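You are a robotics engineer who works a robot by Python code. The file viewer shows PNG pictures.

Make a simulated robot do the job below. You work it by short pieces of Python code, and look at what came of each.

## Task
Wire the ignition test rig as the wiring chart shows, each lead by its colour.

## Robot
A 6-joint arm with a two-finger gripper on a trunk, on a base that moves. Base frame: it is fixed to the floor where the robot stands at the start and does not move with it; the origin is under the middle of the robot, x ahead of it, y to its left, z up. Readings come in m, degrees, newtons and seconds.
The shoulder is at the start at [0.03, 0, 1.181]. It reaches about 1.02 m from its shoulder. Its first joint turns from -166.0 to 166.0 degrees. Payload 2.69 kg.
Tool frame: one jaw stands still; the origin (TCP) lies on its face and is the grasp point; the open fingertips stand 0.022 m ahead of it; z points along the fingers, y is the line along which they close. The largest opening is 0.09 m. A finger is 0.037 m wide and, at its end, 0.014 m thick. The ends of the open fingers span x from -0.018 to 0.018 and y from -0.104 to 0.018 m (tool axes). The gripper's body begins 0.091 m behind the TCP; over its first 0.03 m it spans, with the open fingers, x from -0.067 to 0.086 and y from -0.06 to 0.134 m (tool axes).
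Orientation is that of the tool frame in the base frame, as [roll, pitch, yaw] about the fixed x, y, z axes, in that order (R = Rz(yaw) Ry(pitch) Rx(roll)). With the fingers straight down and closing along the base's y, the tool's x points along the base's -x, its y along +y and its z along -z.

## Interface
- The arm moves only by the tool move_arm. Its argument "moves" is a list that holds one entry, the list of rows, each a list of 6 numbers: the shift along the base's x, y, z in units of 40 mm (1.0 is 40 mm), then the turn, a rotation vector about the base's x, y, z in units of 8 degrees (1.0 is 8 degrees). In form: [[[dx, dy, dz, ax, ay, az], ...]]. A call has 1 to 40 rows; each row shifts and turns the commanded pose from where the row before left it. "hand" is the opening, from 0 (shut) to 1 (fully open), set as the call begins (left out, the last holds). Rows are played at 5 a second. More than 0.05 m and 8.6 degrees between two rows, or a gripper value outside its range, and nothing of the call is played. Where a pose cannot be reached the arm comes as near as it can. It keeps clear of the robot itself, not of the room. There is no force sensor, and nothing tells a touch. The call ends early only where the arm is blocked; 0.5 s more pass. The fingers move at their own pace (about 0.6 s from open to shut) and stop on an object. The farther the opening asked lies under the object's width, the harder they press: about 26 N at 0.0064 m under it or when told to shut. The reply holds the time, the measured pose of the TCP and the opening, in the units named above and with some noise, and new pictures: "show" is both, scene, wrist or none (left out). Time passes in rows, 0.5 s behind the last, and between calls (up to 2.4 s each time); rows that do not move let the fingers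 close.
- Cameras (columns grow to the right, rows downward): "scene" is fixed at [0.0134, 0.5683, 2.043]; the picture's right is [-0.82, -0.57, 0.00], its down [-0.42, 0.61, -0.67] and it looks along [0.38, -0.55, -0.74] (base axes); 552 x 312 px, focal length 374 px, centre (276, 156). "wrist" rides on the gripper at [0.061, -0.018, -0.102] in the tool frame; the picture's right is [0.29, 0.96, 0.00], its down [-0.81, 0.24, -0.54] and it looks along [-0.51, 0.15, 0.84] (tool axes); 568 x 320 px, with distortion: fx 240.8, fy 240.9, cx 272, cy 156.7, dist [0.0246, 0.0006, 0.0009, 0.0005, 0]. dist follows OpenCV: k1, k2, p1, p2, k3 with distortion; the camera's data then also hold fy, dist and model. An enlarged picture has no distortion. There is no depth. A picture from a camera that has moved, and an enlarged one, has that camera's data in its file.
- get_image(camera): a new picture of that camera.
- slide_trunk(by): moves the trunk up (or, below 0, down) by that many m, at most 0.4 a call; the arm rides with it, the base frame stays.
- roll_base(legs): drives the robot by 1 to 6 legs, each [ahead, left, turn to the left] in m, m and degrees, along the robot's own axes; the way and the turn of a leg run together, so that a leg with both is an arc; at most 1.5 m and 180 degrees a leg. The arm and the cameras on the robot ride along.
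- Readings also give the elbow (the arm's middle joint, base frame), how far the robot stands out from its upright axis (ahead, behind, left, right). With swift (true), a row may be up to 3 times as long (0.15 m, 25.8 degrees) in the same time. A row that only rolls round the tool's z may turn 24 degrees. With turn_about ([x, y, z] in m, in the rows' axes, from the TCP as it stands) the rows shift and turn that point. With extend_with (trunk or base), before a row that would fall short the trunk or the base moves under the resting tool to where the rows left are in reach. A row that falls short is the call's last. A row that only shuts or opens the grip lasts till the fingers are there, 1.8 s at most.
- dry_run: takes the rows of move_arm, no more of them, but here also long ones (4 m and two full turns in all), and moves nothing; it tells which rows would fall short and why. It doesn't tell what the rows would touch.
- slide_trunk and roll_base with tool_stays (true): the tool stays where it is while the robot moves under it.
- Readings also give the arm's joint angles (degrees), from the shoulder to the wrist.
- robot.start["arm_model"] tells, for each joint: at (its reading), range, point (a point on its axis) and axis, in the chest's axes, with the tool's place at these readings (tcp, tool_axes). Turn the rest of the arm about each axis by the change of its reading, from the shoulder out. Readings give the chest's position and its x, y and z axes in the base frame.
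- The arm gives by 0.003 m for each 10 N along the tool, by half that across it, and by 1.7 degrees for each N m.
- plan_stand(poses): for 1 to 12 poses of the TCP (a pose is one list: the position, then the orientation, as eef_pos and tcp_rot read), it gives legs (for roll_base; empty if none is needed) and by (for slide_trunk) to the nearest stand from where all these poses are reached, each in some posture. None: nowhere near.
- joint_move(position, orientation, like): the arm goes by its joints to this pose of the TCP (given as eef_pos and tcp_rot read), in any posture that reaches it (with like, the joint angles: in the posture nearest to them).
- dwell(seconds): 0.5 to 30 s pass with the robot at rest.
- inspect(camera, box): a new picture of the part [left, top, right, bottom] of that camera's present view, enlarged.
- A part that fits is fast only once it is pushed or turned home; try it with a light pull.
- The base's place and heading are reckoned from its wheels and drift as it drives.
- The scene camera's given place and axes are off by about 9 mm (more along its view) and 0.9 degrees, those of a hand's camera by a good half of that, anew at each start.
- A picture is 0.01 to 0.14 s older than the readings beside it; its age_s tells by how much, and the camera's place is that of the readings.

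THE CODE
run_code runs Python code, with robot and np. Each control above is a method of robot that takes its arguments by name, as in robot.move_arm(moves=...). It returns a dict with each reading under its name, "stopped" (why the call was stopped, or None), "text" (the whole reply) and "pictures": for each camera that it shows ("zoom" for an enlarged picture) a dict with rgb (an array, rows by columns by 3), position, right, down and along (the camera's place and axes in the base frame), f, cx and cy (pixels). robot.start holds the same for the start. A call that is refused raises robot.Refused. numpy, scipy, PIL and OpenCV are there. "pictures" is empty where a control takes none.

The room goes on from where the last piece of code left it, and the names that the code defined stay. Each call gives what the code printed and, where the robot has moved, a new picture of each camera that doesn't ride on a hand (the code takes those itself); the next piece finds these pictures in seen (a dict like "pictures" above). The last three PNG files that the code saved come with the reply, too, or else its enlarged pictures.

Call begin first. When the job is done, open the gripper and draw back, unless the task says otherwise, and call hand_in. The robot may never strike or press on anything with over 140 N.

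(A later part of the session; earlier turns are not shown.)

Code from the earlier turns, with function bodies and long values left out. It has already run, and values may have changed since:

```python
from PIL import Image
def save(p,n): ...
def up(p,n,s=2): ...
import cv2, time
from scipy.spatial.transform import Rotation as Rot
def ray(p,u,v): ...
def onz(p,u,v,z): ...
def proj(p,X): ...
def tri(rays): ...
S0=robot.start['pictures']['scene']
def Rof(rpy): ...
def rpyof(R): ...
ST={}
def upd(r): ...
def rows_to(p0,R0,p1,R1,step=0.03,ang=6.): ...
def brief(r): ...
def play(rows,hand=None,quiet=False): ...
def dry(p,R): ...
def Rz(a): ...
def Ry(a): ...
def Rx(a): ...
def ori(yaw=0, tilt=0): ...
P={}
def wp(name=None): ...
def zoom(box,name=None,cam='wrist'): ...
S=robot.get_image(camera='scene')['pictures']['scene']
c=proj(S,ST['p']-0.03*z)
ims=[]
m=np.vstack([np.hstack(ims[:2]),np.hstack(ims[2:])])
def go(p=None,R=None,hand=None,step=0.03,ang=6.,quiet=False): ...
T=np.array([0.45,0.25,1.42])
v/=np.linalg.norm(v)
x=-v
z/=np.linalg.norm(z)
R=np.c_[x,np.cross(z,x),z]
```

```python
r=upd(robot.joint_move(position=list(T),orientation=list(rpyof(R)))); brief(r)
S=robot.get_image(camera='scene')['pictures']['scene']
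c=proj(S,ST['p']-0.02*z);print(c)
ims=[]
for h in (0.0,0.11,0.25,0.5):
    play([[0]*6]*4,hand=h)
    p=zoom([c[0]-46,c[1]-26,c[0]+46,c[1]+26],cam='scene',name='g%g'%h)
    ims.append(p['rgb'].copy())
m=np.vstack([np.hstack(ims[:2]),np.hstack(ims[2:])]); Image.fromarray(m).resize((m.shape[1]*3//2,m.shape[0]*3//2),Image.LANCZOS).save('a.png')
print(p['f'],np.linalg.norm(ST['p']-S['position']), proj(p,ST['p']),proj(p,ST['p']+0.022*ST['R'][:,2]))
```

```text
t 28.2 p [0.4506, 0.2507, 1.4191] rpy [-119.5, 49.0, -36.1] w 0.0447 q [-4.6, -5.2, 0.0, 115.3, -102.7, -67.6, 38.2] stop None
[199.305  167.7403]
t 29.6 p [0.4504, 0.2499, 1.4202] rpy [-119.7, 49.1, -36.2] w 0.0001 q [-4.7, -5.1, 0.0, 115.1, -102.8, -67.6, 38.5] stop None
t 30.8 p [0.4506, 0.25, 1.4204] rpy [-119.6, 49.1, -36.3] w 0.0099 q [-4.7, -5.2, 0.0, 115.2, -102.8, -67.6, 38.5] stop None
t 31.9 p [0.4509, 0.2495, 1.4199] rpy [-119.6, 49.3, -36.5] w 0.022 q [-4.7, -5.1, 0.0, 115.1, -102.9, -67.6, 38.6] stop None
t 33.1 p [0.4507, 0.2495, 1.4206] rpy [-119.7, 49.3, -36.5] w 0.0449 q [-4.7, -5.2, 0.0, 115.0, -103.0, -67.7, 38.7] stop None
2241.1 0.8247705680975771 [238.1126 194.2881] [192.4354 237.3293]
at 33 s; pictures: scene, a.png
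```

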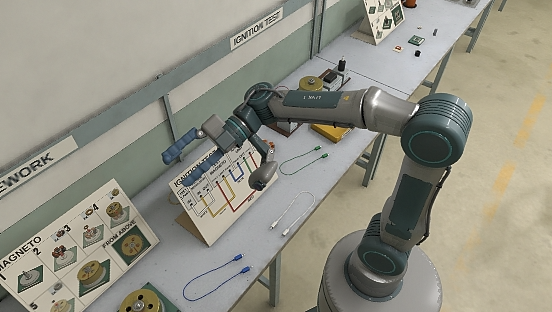

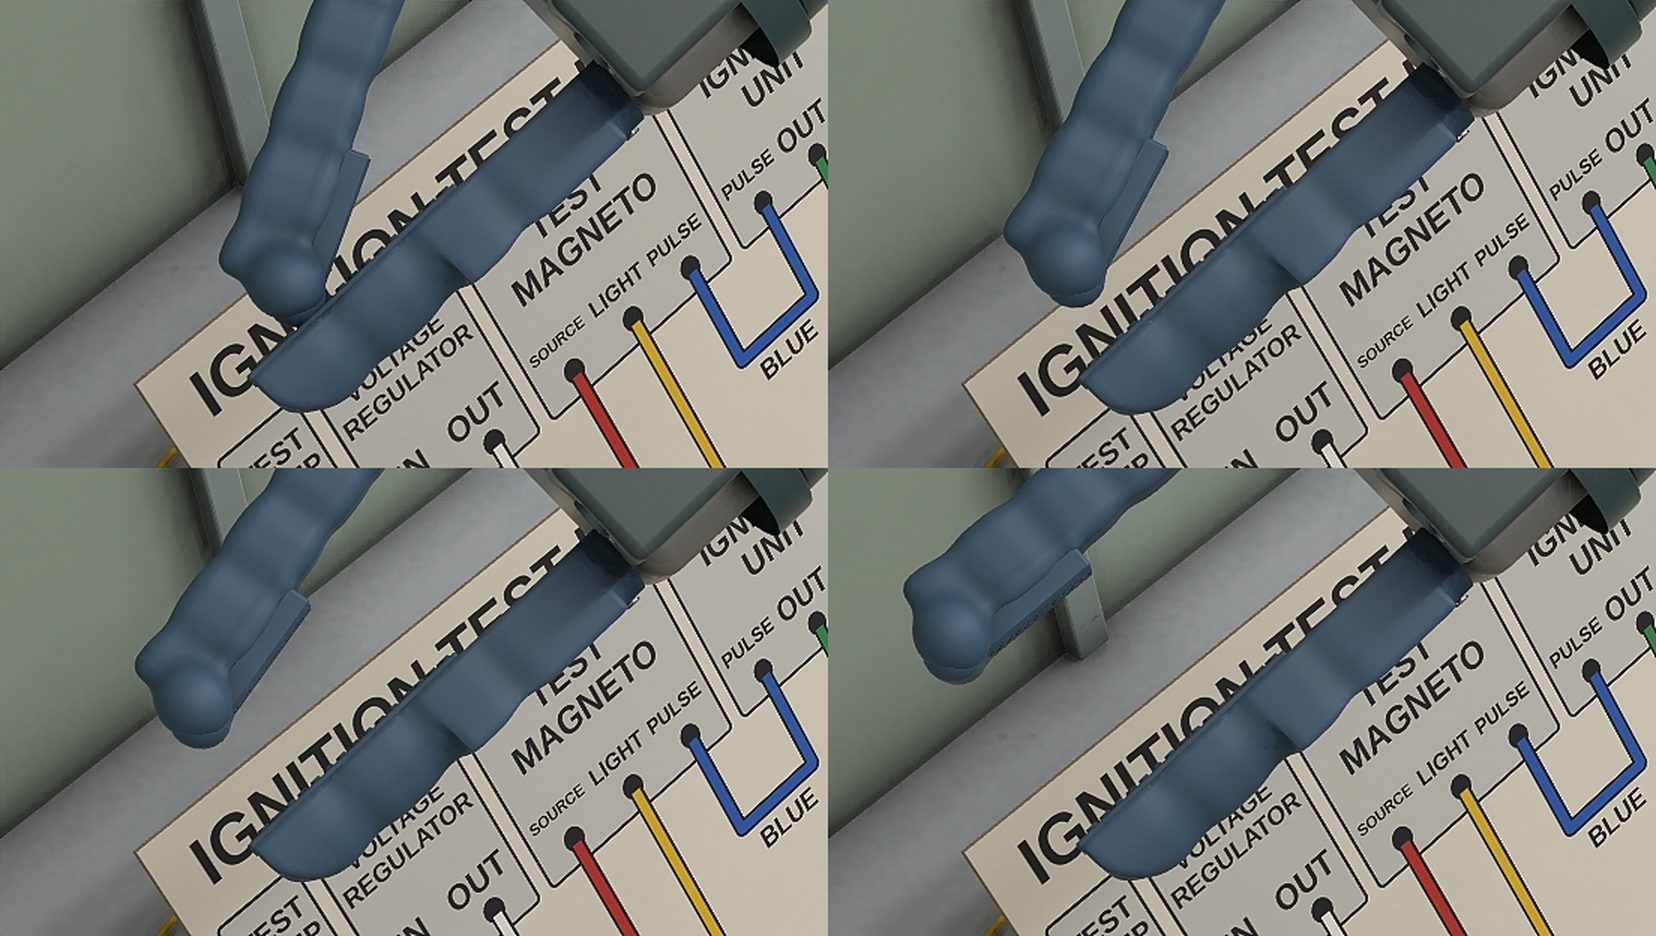

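```python
r=upd(robot.joint_move(position=[0.42,0.0,1.25],orientation=list(rpyof(ori(0,0))),like=[0,0,0,110,0,70,0])); brief(r)
go([0.42,-0.0,1.0],ori(0,0),hand=1)
up(wp('s3'),'a.png',2)
```

```text
t 36.8 p [0.4204, 0.0009, 1.2497] rpy [-179.8, 0.2, -180.0] w 0.0449 q [0.0, -2.4, 0.0, 113.6, -0.1, 68.4, 0.1] stop None
t 39.1 p [0.4205, 0.0012, 1.0017] rpy [180.0, -0.1, -180.0] w 0.09 q [0.0, 19.7, 0.0, 131.9, -0.1, 28.4, 0.1] stop None
at 39 s; pictures: scene, a.png
```

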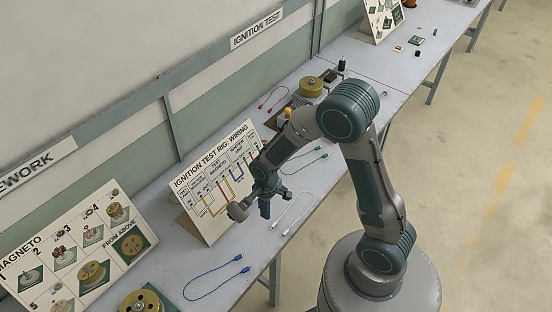

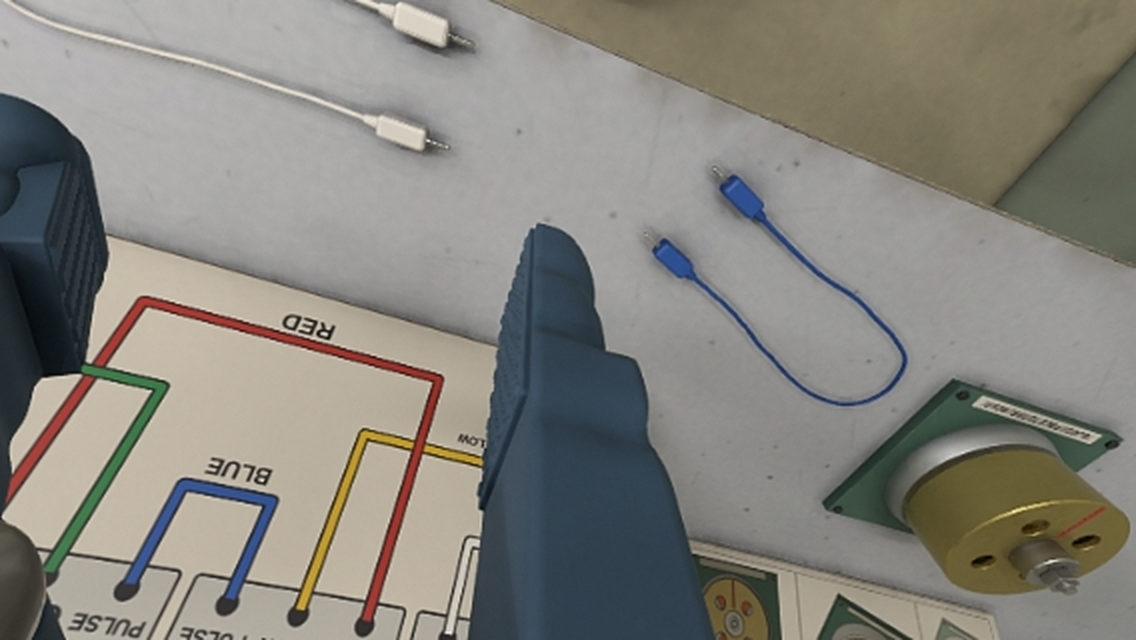

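```python
up(zoom([160,0,255,85],'z1'),'a.png',2)
up(zoom([310,75,405,150],'z2'),'b.png',2)
print(P['z1']['rgb'].shape,{k:v for k,v in P['z1'].items() if k!='rgb'})
```

```text
(319, 568, 3) {'position': array([ 0.3611, -0.017 ,  1.1029]), 'right': array([-0.2877,  0.9577, -0.0009]), 'down': array([0.8088, 0.2435, 0.5352]), 'along': array([ 0.5129,  0.1533, -0.8447]), 'f': 914.5, 'cx': 527.3, 'cy': 589.8, 'age_s': 0.047, 'tp': array([0.4205, 0.0012, 1.0017]), 'tR': array([[-1.    , -0.    , -0.0017],
       [-0.    ,  1.    ,  0.    ],
       [ 0.0017,  0.    , -1.    ]])}
at 39 s; pictures: a.png, b.png
```

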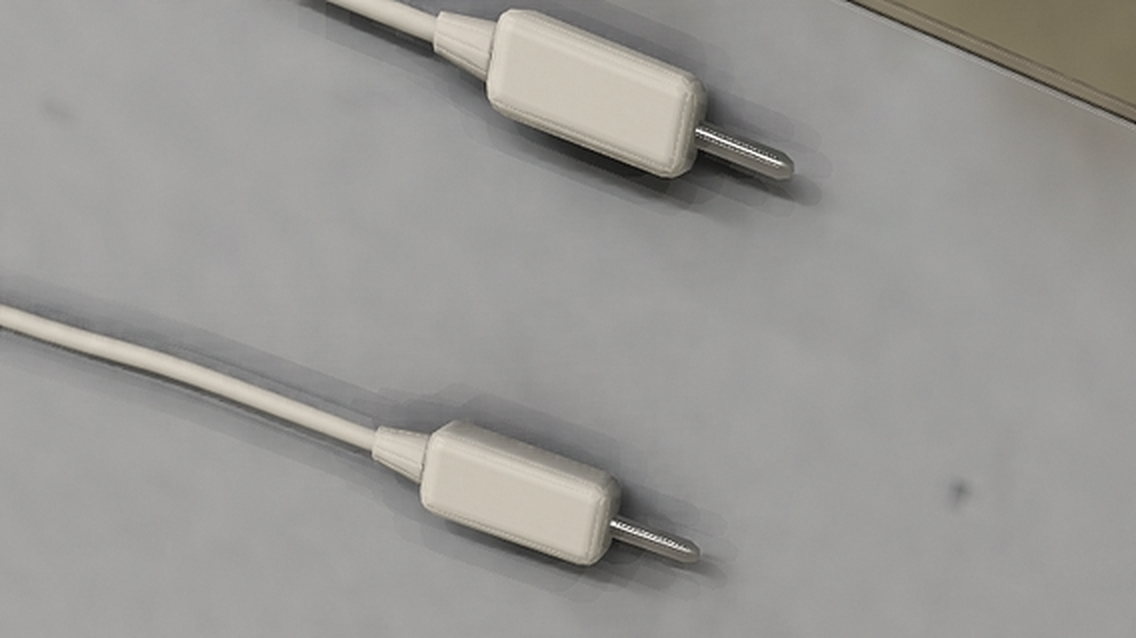

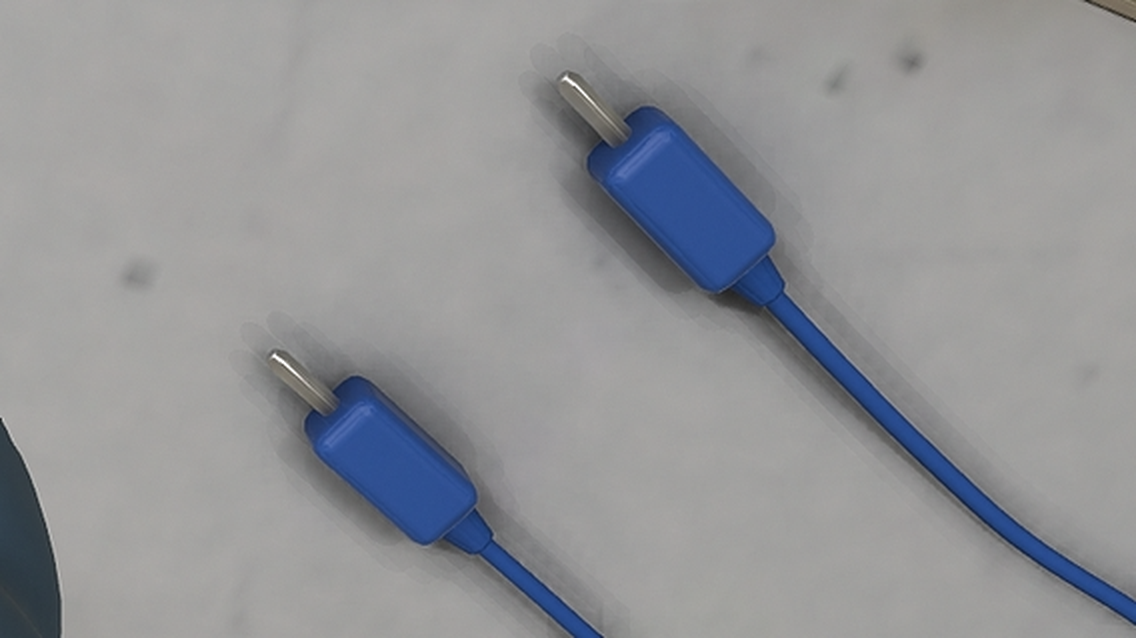

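```python
def camrel(p):
    Rc=np.c_[p['right'],p['down'],p['along']]
    return ST['R'].T@(p['position']-ST['p']), rpyof(ST['R'].T@Rc)
for d in ([0.0,0,0.02],[0.002,0,0],[0.002,0,0],[-0.002,0,0],[0,0.002,0],[0,0,-0.002]):
    p0=ST['p'].copy()
    r=play([list(np.r_[np.array(d)/0.04,0,0,0])],quiet=True); p=wp()
    print('cmd',d,'moved',ST['p']-p0,r['tcp_rot'],*camrel(p))
    for i in range(2):
        r=upd(robot.dwell(seconds=1)); p=wp(); print('     ',ST['p']-p0,r['tcp_rot'],*camrel(p),r['chest position'])
```

```text
cmd [0.0, 0, 0.02] moved [-0.0021 -0.0001  0.02  ] [-179.9, 0.0, -180.0] [ 0.06   -0.0178 -0.1012] [-32.4481   0.0019  73.2881]
      [-0.0019 -0.0002  0.0196] [180.0, -0.1, -180.0] [ 0.0602 -0.0177 -0.1013] [-32.454   -0.0926  73.2873] [0.0031, 0.0004, 1.1818]
      [-0.0019 -0.0002  0.0196] [180.0, -0.1, -180.0] [ 0.0602 -0.0177 -0.1013] [-32.454   -0.0926  73.2873] [0.0031, 0.0004, 1.1818]
cmd [0.002, 0, 0] moved [0.0019 0.0003 0.001 ] [180.0, -0.1, -180.0] [ 0.0605 -0.0183 -0.1018] [-32.4248  -0.089   73.2423]
      [0.002  0.0003 0.0011] [180.0, 0.0, -180.0] [ 0.0604 -0.0183 -0.1018] [-32.3391  -0.0648  73.2424] [0.0031, 0.0004, 1.1818]
      [0.002  0.0003 0.0011] [180.0, -0.1, -180.0] [ 0.0606 -0.0183 -0.1017] [-32.4348  -0.0937  73.2425] [0.0031, 0.0004, 1.1818]
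cmd [0.002, 0, 0] moved [ 0.0024 -0.0034 -0.0023] [180.0, -0.1, -180.0] [ 0.0604 -0.0153 -0.1051] [-32.4095   0.0707  73.3396]
      [ 0.0022 -0.0031 -0.0024] [180.0, -0.1, -180.0] [ 0.0604 -0.0154 -0.1051] [-32.4296   0.0534  73.3321] [0.0032, 0.0004, 1.1818]
      [ 0.0022 -0.0031 -0.0024] [180.0, -0.1, -180.0] [ 0.0604 -0.0154 -0.1051] [-32.4292   0.0519  73.327 ] [0.0032, 0.0004, 1.1818]
cmd [-0.002, 0, 0] moved [-0.0008  0.0004  0.    ] [180.0, 0.0, -180.0] [ 0.0611 -0.0186 -0.103 ] [-32.3523  -0.0913  73.1776]
      [-0.0007  0.0004  0.    ] [180.0, -0.1, -180.0] [ 0.0613 -0.0186 -0.1029] [-32.4415  -0.1199  73.1846] [0.0031, 0.0004, 1.1818]
      [-0.0007  0.0004  0.    ] [180.0, -0.1, -180.0] [ 0.0613 -0.0186 -0.1029] [-32.4439  -0.1206  73.185 ] [0.0031, 0.0004, 1.1818]
cmd [0, 0.002, 0] moved [-0.0003  0.0031  0.0012] [-179.9, 0.0, -180.0] [ 0.0613 -0.0182 -0.1031] [-32.394    0.0613  73.3729]
      [-0.0002  0.0028  0.0011] [180.0, -0.1, -180.0] [ 0.0615 -0.0181 -0.103 ] [-32.4562  -0.0271  73.3855] [0.0031, 0.0004, 1.1818]
      [-0.0002  0.0028  0.0011] [180.0, 0.0, -180.0] [ 0.0613 -0.0181 -0.1031] [-32.3599   0.0001  73.3804] [0.0031, 0.0004, 1.1818]
cmd [0, 0, -0.002] moved [-0.0005  0.0002 -0.0026] [180.0, -0.1, -180.0] [ 0.0604 -0.017  -0.1029] [-32.3647   0.0278  73.3134]
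      [-0.0004  0.0003 -0.0026] [180.0, -0.1, -180.0] [ 0.0604 -0.0171 -0.1029] [-32.3932   0.0117  73.3022] [0.0032, 0.0004, 1.1818]
      [-0.0004  0.0003 -0.0026] [180.0, -0.1, -180.0] [ 0.0604 -0.0171 -0.1029] [-32.3917   0.015   73.3029] [0.0032, 0.0004, 1.1818]
at 54 s; pictures: scene
```

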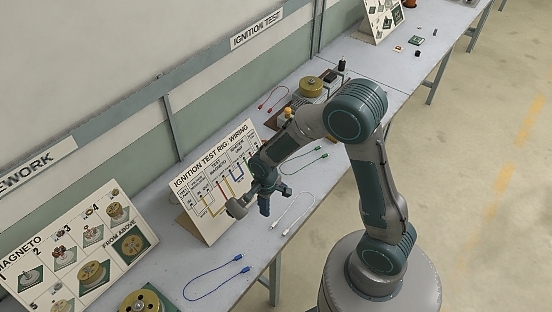

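```python
def gray(p): return cv2.cvtColor(p['rgb'],cv2.COLOR_RGB2GRAY).astype(np.float32)
def bluec(p):
    a=p['rgb'].astype(float); m=(a[...,2]-a[...,0]>45)
    m=cv2.morphologyEx(m.astype(np.uint8),cv2.MORPH_OPEN,np.ones((15,15),np.uint8))
    n,l,s,c=cv2.connectedComponentsWithStats(m); k=[i for i in range(1,n) if s[i,4]>500 and s[i,0]>5]
    return c[k]
box=[305,75,400,150]
z0=zoom(box); c0=bluec(z0); print(c0); X0=onz(z0,*c0[0],0.795); cm=np.zeros(3); e0=ST['p'].copy()
for d in ([0.002,0,0],[0.002,0,0],[-0.002,0,0],[-0.002,0,0],[0,0.002,0],[0,0.001,0],[0,-0.001,0],[0,-0.0005,0],[0,-0.0005,0],[0,-0.001,0],[0,0,0.002],[0,0,-0.002],[0,0,0]):
    cm+=d
    r=play([list(np.r_[np.array(d)/0.04,0,0,0]),[0]*6,[0]*6],quiet=True); p=zoom(box); c=bluec(p)
    pc=dict(z0); pc['position']=z0['position']+cm
    print('cmd',cm*1e3,'eef',(ST['p']-e0)*1e3,'cam',(p['position']-z0['position'])*1e3,'dalong',(p['along']-z0['along'])*1e3,'X by cam',(onz(p,*c[0],0.795)-X0)[:2]*1e3,'X by cmd',(onz(pc,*c[0],0.795)-X0)[:2]*1e3)
```

```text
[[339.78    76.5894]
 [200.4848 202.9384]]
cmd [2. 0. 0.] eef [ 1.3 -0.9 -0.4] cam [ 0.8 -1.  -1.2] dalong [1.6 0.4 1. ] X by cam [-0.6318 -1.7069] X by cmd [ 0.2599 -0.2224]
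cmd [4. 0. 0.] eef [ 3.8 -0.7  0.6] cam [ 3.7 -1.5 -0.2] dalong [ 1.9 -0.5  1.1] X by cam [ 0.0932 -1.6498] X by cmd [-0.2648  0.1782]
cmd [2. 0. 0.] eef [ 1.5 -0.6 -0.3] cam [ 1.2 -2.2 -0.2] dalong [ 1.7 -0.6  0.9] X by cam [-0.553  -2.0063] X by cmd [-0.368   0.5381]
cmd [0. 0. 0.] eef [ 1.  -1.7 -1.1] cam [ 0.  -2.1  0.3] dalong [ 0.1 -1.2 -0.2] X by cam [-0.6089 -1.8106] X by cmd [-0.7111  0.6358]
cmd [0. 2. 0.] eef [-0.1  2.  -0.7] cam [0.2 1.  0.1] dalong [ 0.8 -0.7  0.3] X by cam [ 0.2286 -1.0143] X by cmd [-0.3908  0.0606]
cmd [0. 3. 0.] eef [ 0.2  2.5 -0.1] cam [ 0.4  2.2 -0.2] dalong [0.5 0.6 0.4] X by cam [-0.3811 -0.5606] X by cmd [-0.8849  0.1636]
cmd [0. 2. 0.] eef [0.3 0.6 1.4] cam [-0.6  0.   0.5] dalong [ 1.7 -1.4  0.7] X by cam [-0.5646 -1.9781] X by cmd [-0.6143  0.5403]
cmd [0.  1.5 0. ] eef [0.2 0.4 1.9] cam [-0.5  0.2 -0.7] dalong [ 0.6 -0.1  0.4] X by cam [-1.2755 -0.994 ] X by cmd [-0.8513  0.696 ]
cmd [0. 1. 0.] eef [0.2 0.5 1.9] cam [-0.5  0.3 -0.6] dalong [ 0.6 -0.1  0.4] X by cam [-1.2721 -1.04  ] X by cmd [-0.8605  0.0268]
cmd [0. 0. 0.] eef [ 0.4 -0.1  1.8] cam [-0.3 -0.3 -0.7] dalong [0.6 0.  0.4] X by cam [-1.2902 -0.8339] X by cmd [-1.0662 -0.1752]
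cmd [0. 0. 2.] eef [-0.1 -1.6  3.1] cam [-0.8 -0.9  3.3] dalong [ 1.  -0.4  0.6] X by cam [-1.0261 -0.0161] X by cmd [-0.9072  0.3362]
cmd [0. 0. 0.] eef [-0.1 -0.6  0.4] cam [-0.6 -1.   1.1] dalong [ 2.9 -0.9  1.6] X by cam [ 0.3517 -0.8563] X by cmd [-0.3792 -0.0335]
cmd [0. 0. 0.] eef [-0.1 -0.7  0.5] cam [-0.5 -1.   1.1] dalong [ 3.1 -0.9  1.8] X by cam [ 0.4779 -0.7766] X by cmd [-0.4477  0.0206]
at 64 s; pictures: scene, 126_zoom.png, 128_zoom.png, 130_zoom.png
```

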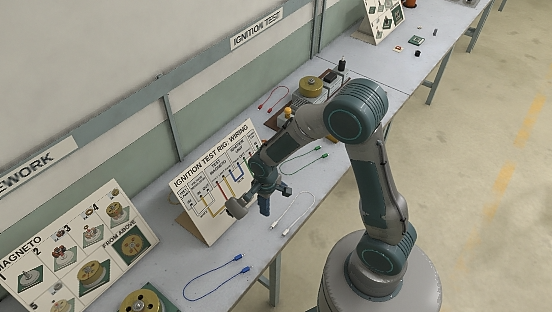

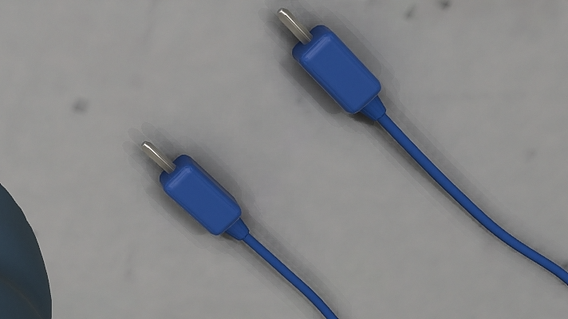

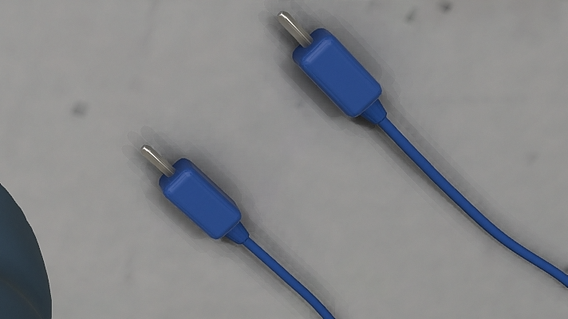

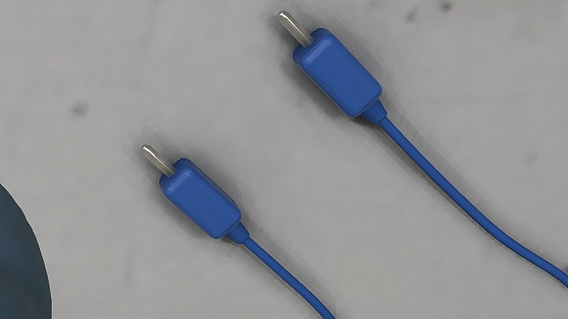

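```python
CMD={}
def jm(p,R,like=None):
    kw=dict(position=list(map(float,p)),orientation=list(map(float,rpyof(R))))
    if like is not None: kw['like']=list(map(float,like))
    r=upd(robot.joint_move(**kw)); CMD['p']=np.array(p,float);CMD['R']=R.copy(); brief(r); return r
def dev():
    return (ST['p']-CMD['p'])*1e3, Rot.from_matrix(ST['R']@CMD['R'].T).as_rotvec(degrees=True)
class Off(Exception): pass
def path(wps,hand=None,step=0.03,ang=6.,quiet=False,settle=1,tol=0.008):
    rows=[];p0,R0=CMD['p'],CMD['R']
    for p,R in wps:
        p=p0 if p is None else np.array(p,float); R=R0 if R is None else R
        rows+=rows_to(p0,R0,p,R,step,ang); p0,R0=p,R
    rows+=[[0.]*6]*settle
    CMD['p'],CMD['R']=p0.copy(),R0.copy()
    r=play(rows,hand,True)
    e,a=dev()
    if not quiet: print('t',r['t'],'cmd',CMD['p'],'dev mm',e.round(1),'deg',a.round(1),'w',r['grip_width'],'q',r['joint angles'])
    if r['stopped'] or np.linalg.norm(e)>tol*1e3 or np.linalg.norm(a)>3: print(r['text']); raise Off()
    return r
def go(p=None,R=None,**k): return path([(p,R)],**k)
def grip(h,n=4,**k): return path([],hand=h,settle=n,**k)
def dry(*wps):
    rows=[];p0,R0=CMD['p'],CMD['R']
    for p,R in wps:
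        p=p0 if p is None else np.array(p,float); R=R0 if R is None else R
        rows+=rows_to(p0,R0,p,R,0.1,15); p0,R0=p,R
    r=robot.dry_run(moves=[rows]); print(r['text']); return r
def tag(p,name):
    p['cp']=CMD['p'].copy();p['cR']=CMD['R'].copy();p['tp']=ST['p'].copy();p['tR']=ST['R'].copy();p['w']=ST['r']['grip_width'];p['q']=ST['r']['joint angles']
    if name:P[name]=p
    return p
def wp(name=None): return tag(robot.get_image(camera='wrist')['pictures']['wrist'],name)
def zoom(box,name=None,cam='wrist'): return tag(robot.inspect(camera=cam,box=[int(round(b)) for b in box])['pictures']['zoom'],name)
def mosaic(k=2,name=None):
    W,H=568*k,320*k; f=240.8*k; cx,cy=272.*k,156.7*k
    acc=np.zeros((H,W,3),np.float32); wt=np.zeros((H,W),np.float32)
    for i in range(k):
        for j in range(k):
            z=zoom([568*i/k,320*j/k,568*(i+1)/k,320*(j+1)/k])
            s=f/z['f']; M=np.array([[s,0,cx-s*z['cx']],[0,s,cy-s*z['cy']]])
            im=z['rgb'].astype(np.float32)
            acc+=cv2.warpAffine(im,M,(W,H),flags=cv2.INTER_LINEAR); wt+=cv2.warpAffine(np.ones(im.shape[:2],np.float32),M,(W,H),flags=cv2.INTER_LINEAR)
    p=dict(z); p.update(rgb=(acc/np.maximum(wt,1e-3)[...,None]).clip(0,255).astype(np.uint8),f=f,cx=cx,cy=cy,ok=wt>0.5)
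    if name:P[name]=p
    return p
jm([0.42,0.0,0.97],ori(0,0),like=[0,20,0,130,0,28,0])
views=[([0.38,0.0,0.93],0,0),([0.43,0.05,0.95],0,-20),([0.44,-0.10,0.93],60,-5),([0.46,-0.08,0.95],100,-10),([0.46,0.12,0.93],-60,0),([0.47,0.08,0.95],-100,-15),([0.47,0.0,0.95],-140,-20),([0.42,0.03,0.90],-20,-10)]
for p,y,t in views: dry((p,ori(y,t)))
t0=time.time(); m=mosaic(2); print(time.time()-t0); save(m,'a.png')
```

```text
t 64.6 p [0.4202, -0.0012, 0.9704] rpy [180.0, -0.1, -180.0] w 0.09 q [0.1, 23.7, 0.0, 132.5, -0.1, 23.7, 0.0] stop None
every row is in reach
every row is in reach
every row is in reach
every row is in reach
every row is in reach
every row is in reach
every row is in reach
every row is in reach
3.7314958572387695
at 65 s; pictures: scene, a.png
```

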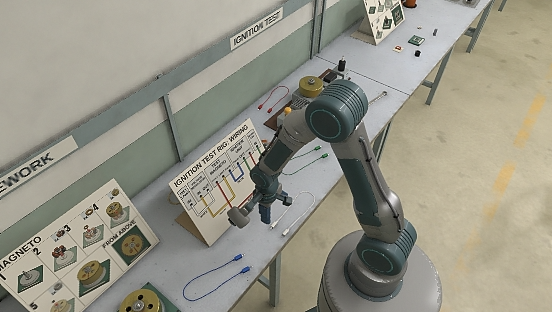

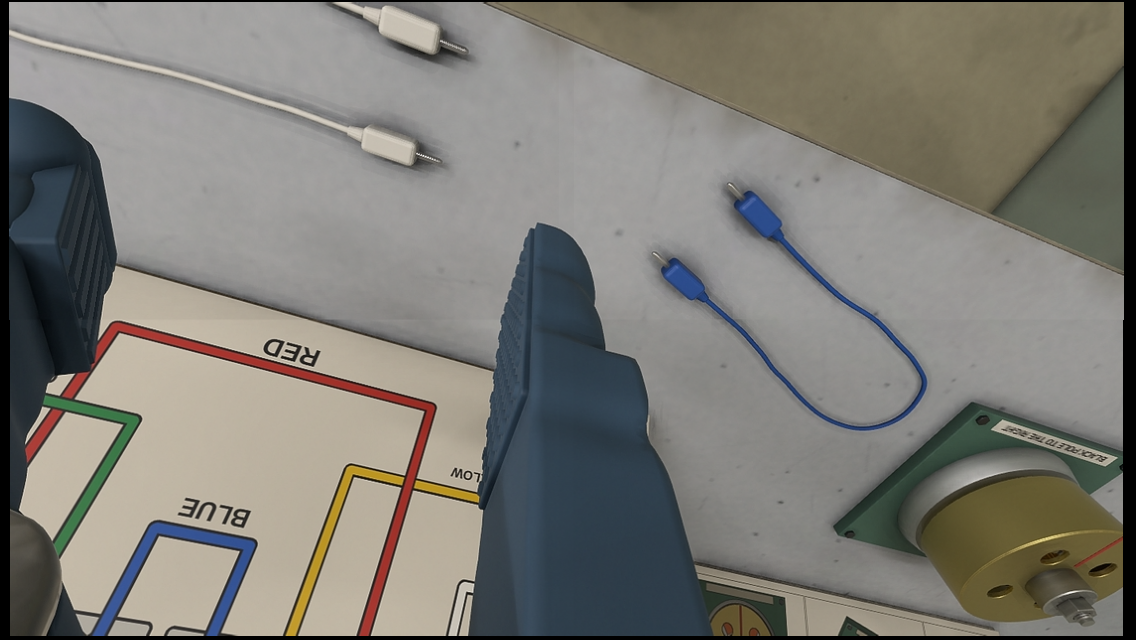

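```python
print(tri([ray(S0,751/3,354/3),ray(P['s2'],303/2,531/2)]),tri([ray(S0,506/3,552/3),ray(P['s2'],734/2,457/2)]))
mosaic(2,'c0')
for i,(p,y,t) in enumerate(views):
    if i==4: go([0.44,0,0.96],ori(0,0),quiet=True)
    go(p,ori(y,t),settle=4); mosaic(2,'c%d'%(i+1))
def sheet(names,fn,cols=3,s=0.5):
    ims=[cv2.resize(P[n]['rgb'] if isinstance(n,str) else n,None,fx=s,fy=s,interpolation=cv2.INTER_AREA if s<1 else cv2.INTER_CUBIC) for n in names]
    h=max(i.shape[0] for i in ims);w=max(i.shape[1] for i in ims)
    rows=-(-len(ims)//cols); M=np.zeros((rows*h,cols*w,3),np.uint8)
    for k,i in enumerate(ims): M[k//cols*h:k//cols*h+i.shape[0],k%cols*w:k%cols*w+i.shape[1]]=i
    Image.fromarray(M).save(fn)
sheet(['c%d'%i for i in range(9)],'a.png')
```

```text
(array([ 0.6827, -0.2541,  1.0916]), [np.float64(0.013034474946228896), np.float64(0.013034474946228983)]) (array([0.7614, 0.1291, 1.0372]), [np.float64(0.006011155071820865), np.float64(0.006011155071821082)])
t 65.9 cmd [0.38 0.   0.93] dev mm [-0.2  0.7  1.4] deg [0. 0. 0.] w 0.09 q [-0.1, 26.9, 0.0, 139.2, -0.1, 13.8, 0.2]
t 67.6 cmd [0.43 0.05 0.95] dev mm [1.8 1.  0.8] deg [-0.3  0.   0. ] w 0.09 q [-6.2, 35.7, 0.0, 116.1, 2.6, 47.9, 4.2]
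t 71.5 cmd [ 0.44 -0.1   0.93] dev mm [-0.2  0.6 -1.1] deg [-0.1  0.2 -0.2] w 0.09 q [11.1, 32.5, 0.0, 126.0, -12.0, 23.8, -59.7]
t 73.8 cmd [ 0.46 -0.08  0.95] dev mm [0.5 2.  1. ] deg [-0.1  0.1  0.1] w 0.09 q [5.0, 29.7, 0.0, 126.7, -25.9, 23.1, -81.3]
t 81.2 cmd [0.46 0.12 0.93] dev mm [ 0.8  0.3 -0.1] deg [-0.1  0.2 -0.1] w 0.09 q [-15.7, 33.8, 0.0, 122.4, -0.3, 23.8, 76.0]
t 83.7 cmd [0.47 0.08 0.95] dev mm [ 0.1 -1.8 -0.3] deg [ 0.   0.2 -0. ] w 0.09 q [-2.5, 30.7, 0.0, 125.9, 37.2, 24.7, 68.4]
t 86.6 cmd [0.47 0.   0.95] dev mm [-1.3  1.8 -0.1] deg [0.1 0.1 0.1] w 0.09 q [7.9, 28.3, 0.0, 134.3, 76.2, 15.5, 58.1]
t 91.7 cmd [0.42 0.03 0.9 ] dev mm [-0.4  1.   0.2] deg [-0.1 -0.1  0.1] w 0.09 q [-2.3, 36.8, 0.0, 125.7, 8.3, 26.6, 14.5]
at 92 s; pictures: scene, a.png
```

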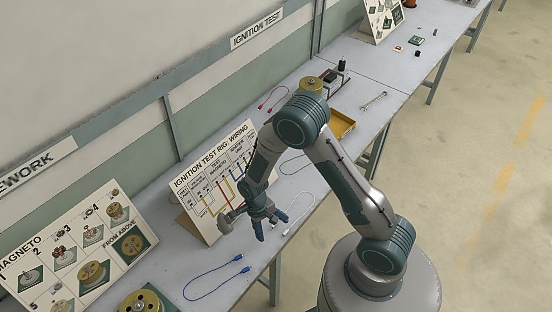

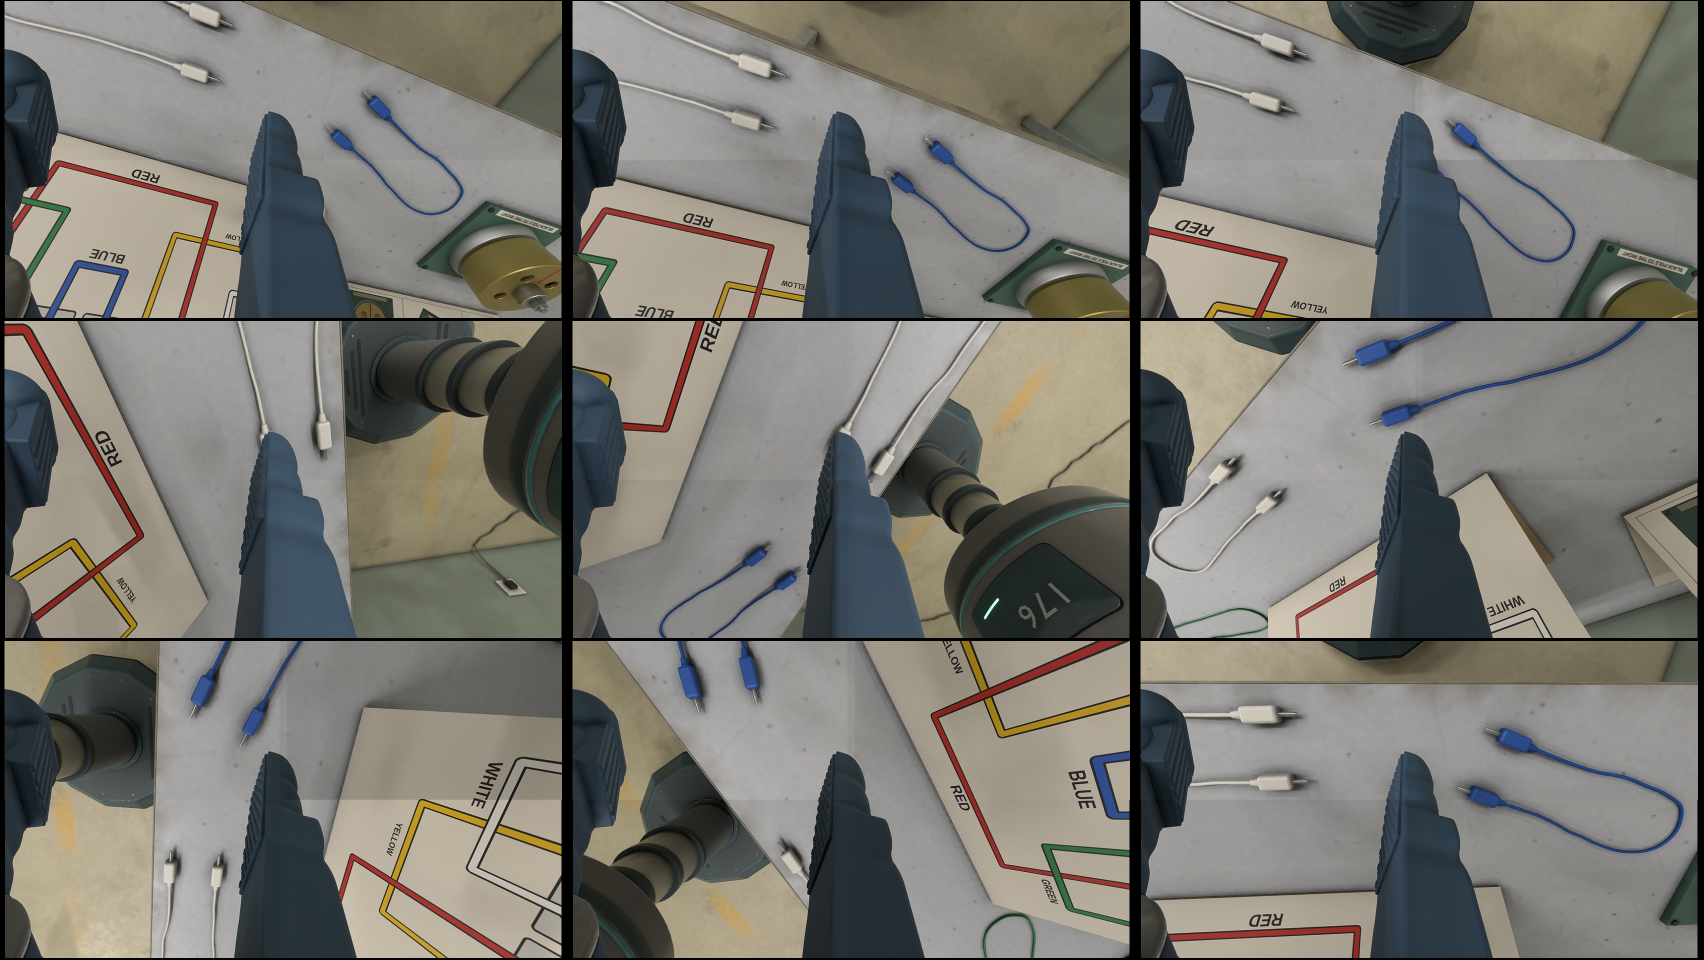

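```python
names=['c%d'%i for i in range(9)]
rel=[(P[n]['cR'].T@(P[n]['position']-P[n]['cp']),Rot.from_matrix(P[n]['cR'].T@np.c_[P[n]['right'],P[n]['down'],P[n]['along']])) for n in names]
print(np.mean([a for a,b in rel],0),np.std([a for a,b in rel],0))
HE={'p':np.array([0.061,-0.018,-0.102]),'R':Rot.concatenate([b for a,b in rel]).mean().as_matrix()}
HE0={k:v.copy() for k,v in HE.items()}; print(rpyof(HE['R']))
def cam(p,tp=None,tR=None):
    "calibrated copy of a wrist picture"
    tp=p['cp'] if tp is None else tp; tR=p['cR'] if tR is None else tR
    q=dict(p); Rc=tR@HE['R']; q.update(position=tp+tR@HE['p'],right=Rc[:,0],down=Rc[:,1],along=Rc[:,2]); return q
def projN(p,X):
    d=X-p['position']; z=d@p['along']; z=np.where(z>1e-3,z,1e-3)
    a=d@p['right']/z; b=d@p['down']/z
    if p.get('dist') is not None:
        k1,k2,p1,p2,k3=p['dist']; r2=a*a+b*b; s=1+k1*r2+k2*r2*r2
        a,b=a*s+2*p1*a*b+p2*(r2+2*a*a), b*s+p1*(r2+2*b*b)+2*p2*a*b
    return np.stack([p['cx']+p['f']*a,p['cy']+p.get('fy',p['f'])*b],-1)
def rectp(p,O,U,V,W,H,s):
    "picture of the plane O+U*col/s+V*row/s"
    c,r=np.meshgrid(np.arange(W),np.arange(H)); X=O+c[...,None]/s*U+r[...,None]/s*V
    uv=projN(p,X).astype(np.float32)
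    return cv2.remap(p['rgb'],uv[...,0],uv[...,1],cv2.INTER_CUBIC)
def top(p,x0,x1,y0,y1,z,s=2000):
    "top view: up is +x, left is +y"
    return rectp(p,np.array([x1,y1,z]),np.array([0,-1.,0]),np.array([-1.,0,0]),int((y1-y0)*s),int((x1-x0)*s),s)
tops=[top(cam(P[n]),0.37,0.62,-0.2,0.32,0.785) for n in names]
sheet(tops,'a.png',3,0.55)
```

```text
[ 0.0607 -0.0178 -0.1027] [0.0008 0.0015 0.0008]
[-32.3704  -0.077   73.2988]
at 92 s; pictures: a.png
```

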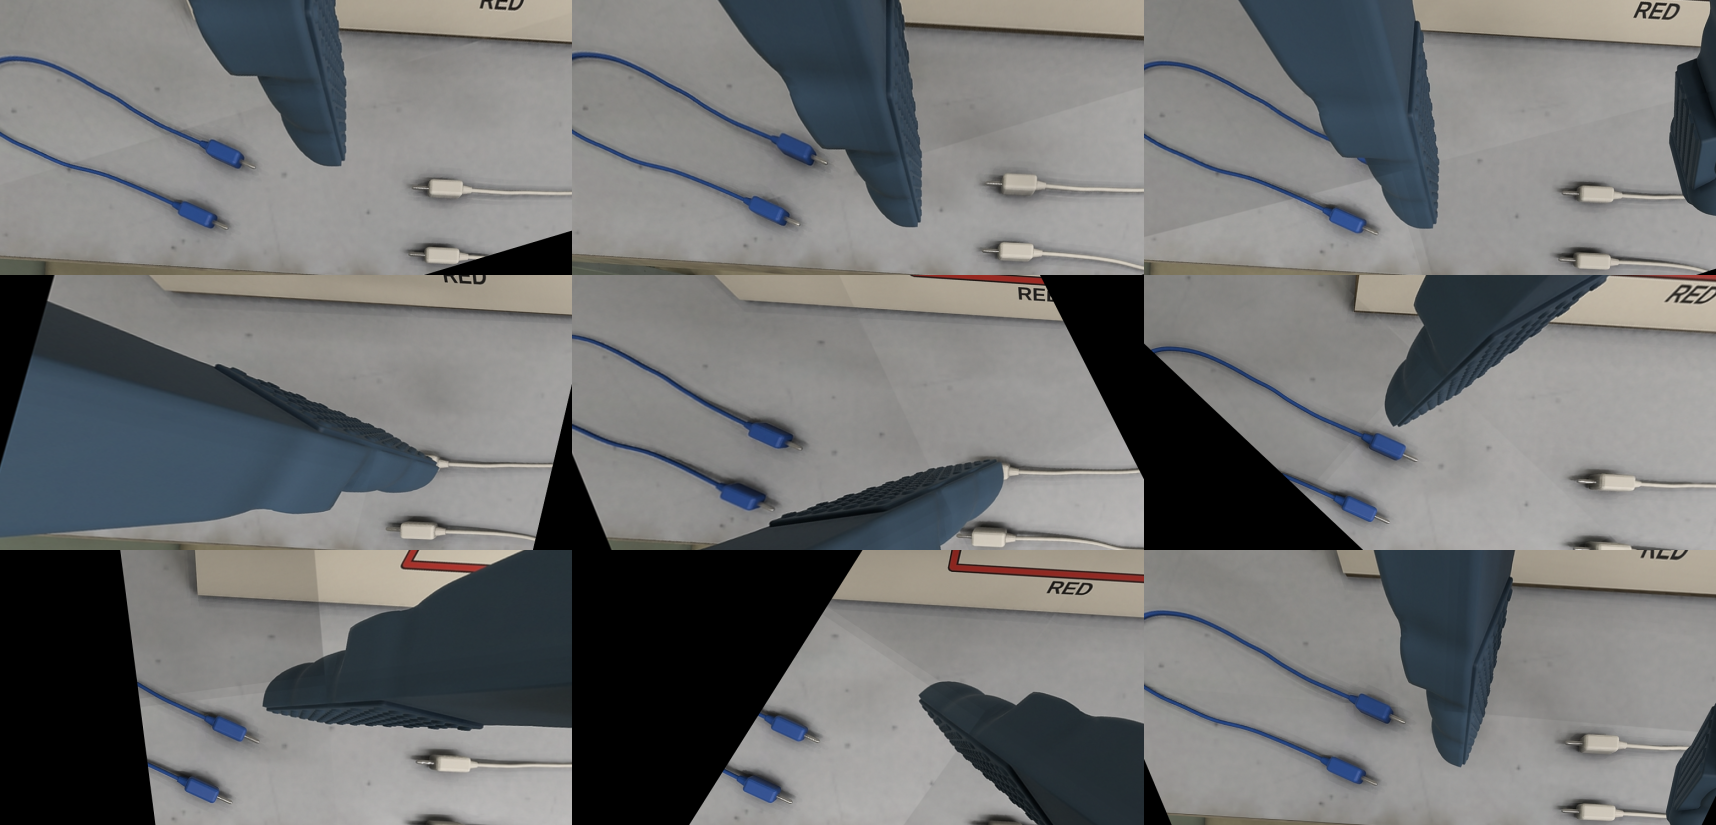

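```python
from scipy import ndimage as ndi, optimize as opt
def specks(p,x0,x1,y0,y1,z,thr=0.035):
    c=cam(p); t=top(c,x0,x1,y0,y1,z).astype(np.float32); g=t.mean(2)
    sat=(t.max(2)-t.min(2))/(g+1)
    bg=cv2.medianBlur(g.astype(np.uint8),31).astype(np.float32)
    ok=(sat<0.09)&(bg>80)&(np.abs(cv2.GaussianBlur(g,(0,0),3)-bg)<0.2*bg)&(g<1.12*bg)
    ok=ndi.binary_erosion(ndi.binary_opening(ndi.binary_closing(ok,iterations=1)),iterations=12)
    d=(cv2.GaussianBlur(g,(0,0),5)-cv2.GaussianBlur(g,(0,0),1.8))/(bg+1)
    mx=(d==ndi.maximum_filter(d,15))&(d>thr)&ok
    out=[]
    for r,cc in zip(*np.nonzero(mx)):
        w=np.maximum(d[r-5:r+6,cc-5:cc+6]-0.4*d[r,cc],0); yy,xx=np.mgrid[-5:6,-5:6]
        rr,c2=r+(w*yy).sum()/w.sum(),cc+(w*xx).sum()/w.sum()
        X=np.array([x1-rr/2000,y1-c2/2000,z]); out.append(np.r_[projN(c,X),d[r,cc]])
    return np.array(out).reshape(-1,3)
SP={n:specks(P[n],0.37,0.62,-0.3,0.4,0.775,0.025) for n in names}
print({n:len(v) for n,v in SP.items()})
def raysN(c,uv):
    d=((uv[:,0:1]-c['cx'])/c['f'])*c['right']+((uv[:,1:2]-c['cy'])/c['f'])*c['down']+c['along']; return d
def onzN(c,uv,z):
    d=raysN(c,uv); return c['position']+d*((z-c['position'][2])/d[:,2:3])
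import matplotlib; matplotlib.use('Agg'); import matplotlib.pyplot as plt
fig,ax=plt.subplots(3,1,figsize=(14,15))
for a,z in zip(ax,(0.755,0.765,0.775)):
    for n in names:
        X=onzN(cam(P[n]),SP[n],z); a.scatter(-X[:,1],X[:,0],s=SP[n][:,2]*400,label=n)
    a.set_aspect('equal'); a.set_title(z)
ax[0].legend(); plt.tight_layout(); plt.savefig('a.png',dpi=80); plt.close()
```

```text
{'c0': 22, 'c1': 23, 'c2': 32, 'c3': 7, 'c4': 14, 'c5': 10, 'c6': 11, 'c7': 8, 'c8': 14}
Traceback (most recent call last):
  File "code19", line 23, in <module>
    import matplotlib; matplotlib.use('Agg'); import matplotlib.pyplot as plt
    ^^^^^^^^^^^^^^^^^
ModuleNotFoundError: No module named 'matplotlib'
at 92 s; pictures: none, as the robot has not moved
```

```python
cols=[(255,0,0),(0,160,0),(0,0,255),(255,160,0),(160,0,200),(0,200,200),(120,80,0),(255,0,200),(0,0,0)]
def smap(z):
    M=np.full((500,1400,3),255,np.uint8)
    for n,c in zip(names,cols):
        X=onzN(cam(P[n]),SP[n],z)
        for x,s in zip(X,SP[n][:,2]): cv2.circle(M,(int((0.4-x[1])*2000),int((0.62-x[0])*2000)),int(2+s*30),c,1 if s<0.05 else 2)
    cv2.putText(M,str(z),(10,30),0,1,(0,0,0)); return M
sheet([smap(z) for z in (0.755,0.765,0.775)],'a.png',1,0.8)
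```

```text
at 92 s; pictures: a.png
```

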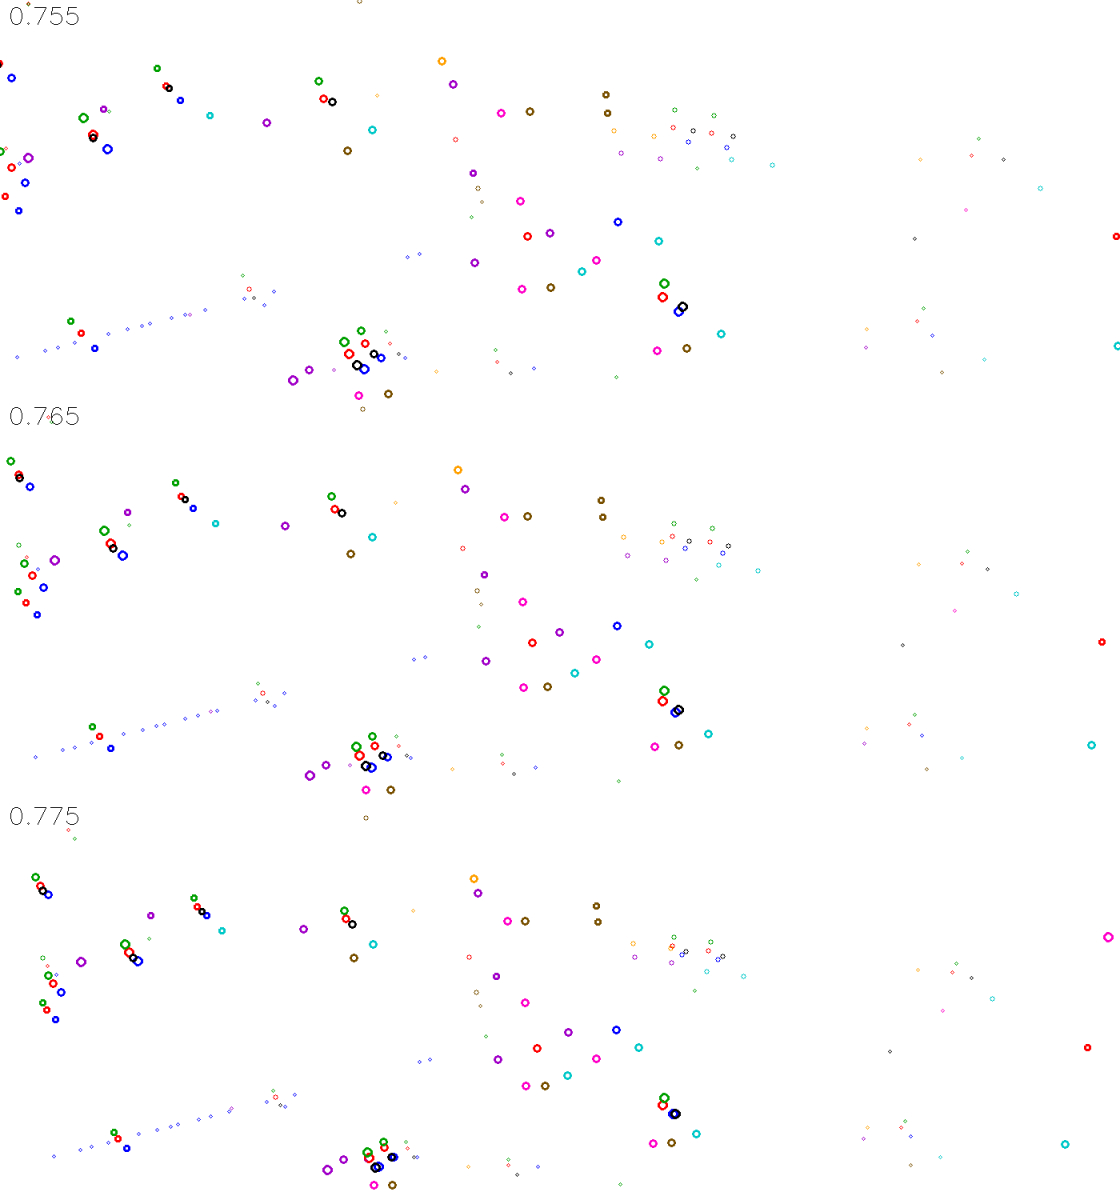

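```python
def setHE(x):
    HE['p']=HE0['p']+x[:3]; HE['R']=HE0['R']@Rot.from_rotvec(x[3:6]).as_matrix()
def allX(x):
    setHE(x); return [onzN(cam(P[n]),SP[n],x[6])[:,:2] for n in names]
vid=np.concatenate([[i]*len(SP[n]) for i,n in enumerate(names)]); wt=np.concatenate([np.minimum(SP[n][:,2],0.06)/0.06 for n in names])
Wm=np.outer(wt,wt)*(vid[:,None]!=vid[None])
def score(y,s):
    x=y*np.r_[[1e-3]*3,[np.pi/180*0.2]*3,1e-3]+np.r_[[0]*6,0.79]
    X=np.vstack(allX(x)); D=((X[:,None]-X[None])**2).sum(-1)
    return -(Wm*np.exp(-D/2/s/s)).sum()+0.02*(y[:6]**2).sum()
y=np.zeros(7)
for s in (0.008,0.005,0.003,0.0015):
    o=opt.minimize(score,y,args=(s,),method='Powell'); y=o.x; print(s,o.fun,y)
x=y*np.r_[[1e-3]*3,[np.pi/180*0.2]*3,1e-3]+np.r_[[0]*6,0.79]; setHE(x)
sheet([smap(x[6])],'a.png',1,1)
```

```text
0.008 -365.0659586710784 [ 0.1787  6.0932  0.652   2.7601  3.099  -1.4716  8.6642]
0.005 -316.82125905900796 [ 0.8307  6.2094 -0.1978  2.8389  3.1618 -1.7136  8.3626]
0.003 -275.8865333401835 [ 1.8265  6.0652 -1.0825  2.1722  3.2365 -1.5773  8.9775]
0.0015 -190.77669913350044 [ 2.1403  6.0968 -1.3055  2.2461  3.2143 -1.6434  8.0308]
at 92 s; pictures: a.png
```

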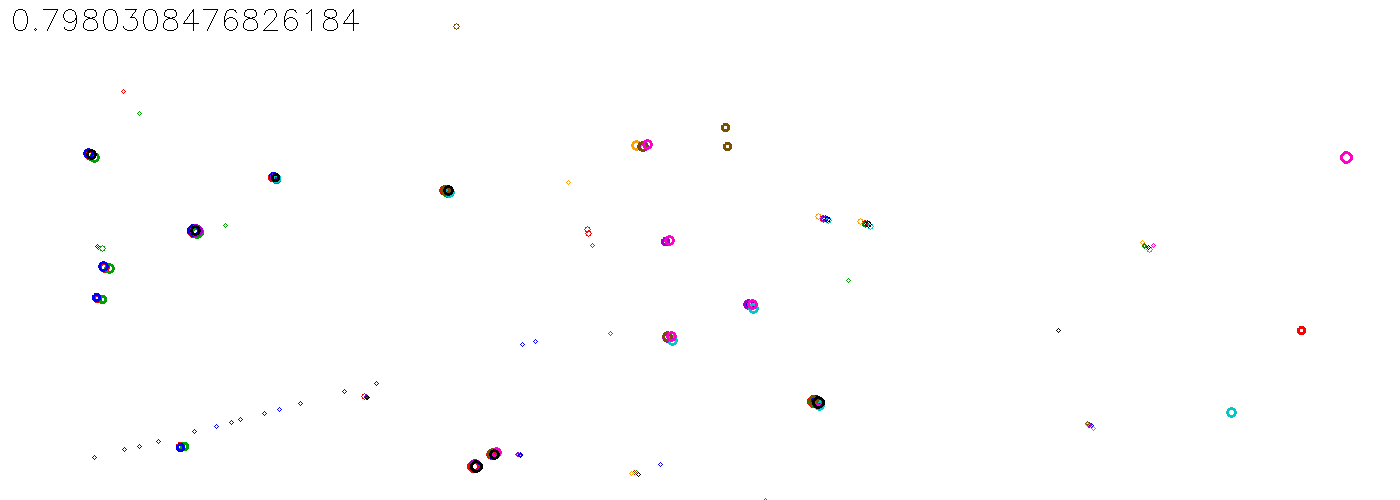

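```python
from scipy.cluster.hierarchy import fclusterdata
X=np.vstack(allX(x)); UV=np.vstack([SP[n][:,:2] for n in names])
lab=fclusterdata(X,0.004,criterion='distance',method='single')
keep=[l for l in set(lab) if len(set(vid[lab==l]))>=2 and len(set(vid[lab==l]))==(lab==l).sum()]
obs=[(vid[i],keep.index(lab[i]),UV[i]) for i in range(len(X)) if lab[i] in keep]
X0=np.array([X[lab==l].mean(0) for l in keep]); print(len(keep),len(obs))
def fused(p):
    Rc=np.c_[p['right'],p['down'],p['along']]; R2=Rc@HE0['R'].T; p2=p['position']-R2@HE0['p']
    tp=0.5*p['cp']+0.25*p['tp']+0.25*p2
    tR=Rot.from_matrix([p['cR'],p['tR'],R2]).mean([1,2,1]).as_matrix(); return tp,tR
FU=[fused(P[n]) for n in names]
def res(v,fit_f=True):
    setHE(v[:6]); z=v[6]; fs=1+v[7]; D=v[8:8+54].reshape(9,6); Xs=v[62:].reshape(-1,2); out=[]
    cs=[]
    for i,n in enumerate(names):
        c=cam(P[n],FU[i][0]+D[i,:3],Rot.from_rotvec(D[i,3:]).as_matrix()@FU[i][1]); c['f']=c['f']*fs; cs.append(c)
    for i,k,uv in obs: out.append((projN(cs[i],np.r_[Xs[k],z])-uv)/0.4)
    return np.r_[np.concatenate(out),(D[:,:3]/0.0006).ravel(),(D[:,3:]/np.radians(0.1)).ravel(),v[:3]/0.004,v[3:6]/np.radians(0.5),v[7]/(0.01 if fit_f else 1e-6)]
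for ff in (True,False):
    v0=np.r_[x,0,np.zeros(54),X0.ravel()]
    o=opt.least_squares(res,v0,loss='soft_l1',x_scale=1e-3,args=(ff,)); v=o.x
    C=np.linalg.inv(o.jac.T@o.jac); sd=np.sqrt(np.diag(C))
    print('HE mm',v[:3]*1e3,'+-',sd[:3]*1e3,'deg',np.degrees(v[3:6]),'+-',np.degrees(sd[3:6]),'z',v[6],sd[6],'f',v[7],sd[7],'rms px',np.sqrt(np.mean(o.fun[:2*len(obs)]**2))*0.4)
    D=v[8:62].reshape(9,6); print(np.c_[D[:,:3]*1e3,np.degrees(D[:,3:])].round(2))
setHE(v[:6]); ZB=v[6]; HEv=v[:6].copy()
```

```text
23 110
HE mm [1.9112 7.4779 1.3031] +- [1.1065 0.6589 2.2712] deg [ 0.232   0.3495 -0.0376] +- [0.0767 0.1153 0.226 ] z 0.7998202061163834 0.0018010108878699276 f 0.0021433959577684862 0.0035593859909549756 rms px 0.15090464655724684
[[-0.38 -0.53 -0.07  0.   -0.02 -0.03]
 [ 0.18 -0.45  0.6  -0.02 -0.01 -0.01]
 [-0.26  0.2  -0.27 -0.    0.03 -0.01]
 [-0.28 -0.12 -0.49  0.01  0.07 -0.08]
 [-0.01  0.1   0.22 -0.05  0.01  0.02]
 [ 0.75  0.21 -0.31 -0.04 -0.01  0.09]
 [-0.26 -0.55  0.35 -0.02  0.01 -0.03]
 [ 0.05  0.67 -0.35  0.18  0.01  0.08]
 [ 0.49  0.44  0.4   0.04 -0.07  0.02]]
HE mm [1.6205 7.6072 1.5234] +- [0.9946 0.6201 2.2426] deg [ 0.2594  0.3472 -0.0302] +- [0.0614 0.1151 0.2254] z 0.7998731947336641 0.001802836497442441 f 1.7033574368671633e-10 9.99999987053979e-07 rms px 0.15354563154204637
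[[-0.32 -0.52 -0.09 -0.   -0.02 -0.03]
 [ 0.19 -0.44  0.6  -0.03 -0.01 -0.02]
 [-0.27  0.22 -0.29 -0.    0.02 -0.01]
 [-0.28 -0.16 -0.47  0.01  0.07 -0.08]
 [-0.02  0.1   0.19 -0.05  0.01  0.02]
 [ 0.74  0.21 -0.26 -0.03 -0.01  0.1 ]
 [-0.26 -0.54  0.35 -0.02  0.01 -0.03]
 [ 0.03  0.66 -0.35  0.18  0.01  0.07]
 [ 0.45  0.44  0.44  0.04 -0.07  0.02]]
at 92 s; pictures: none, as the robot has not moved
```

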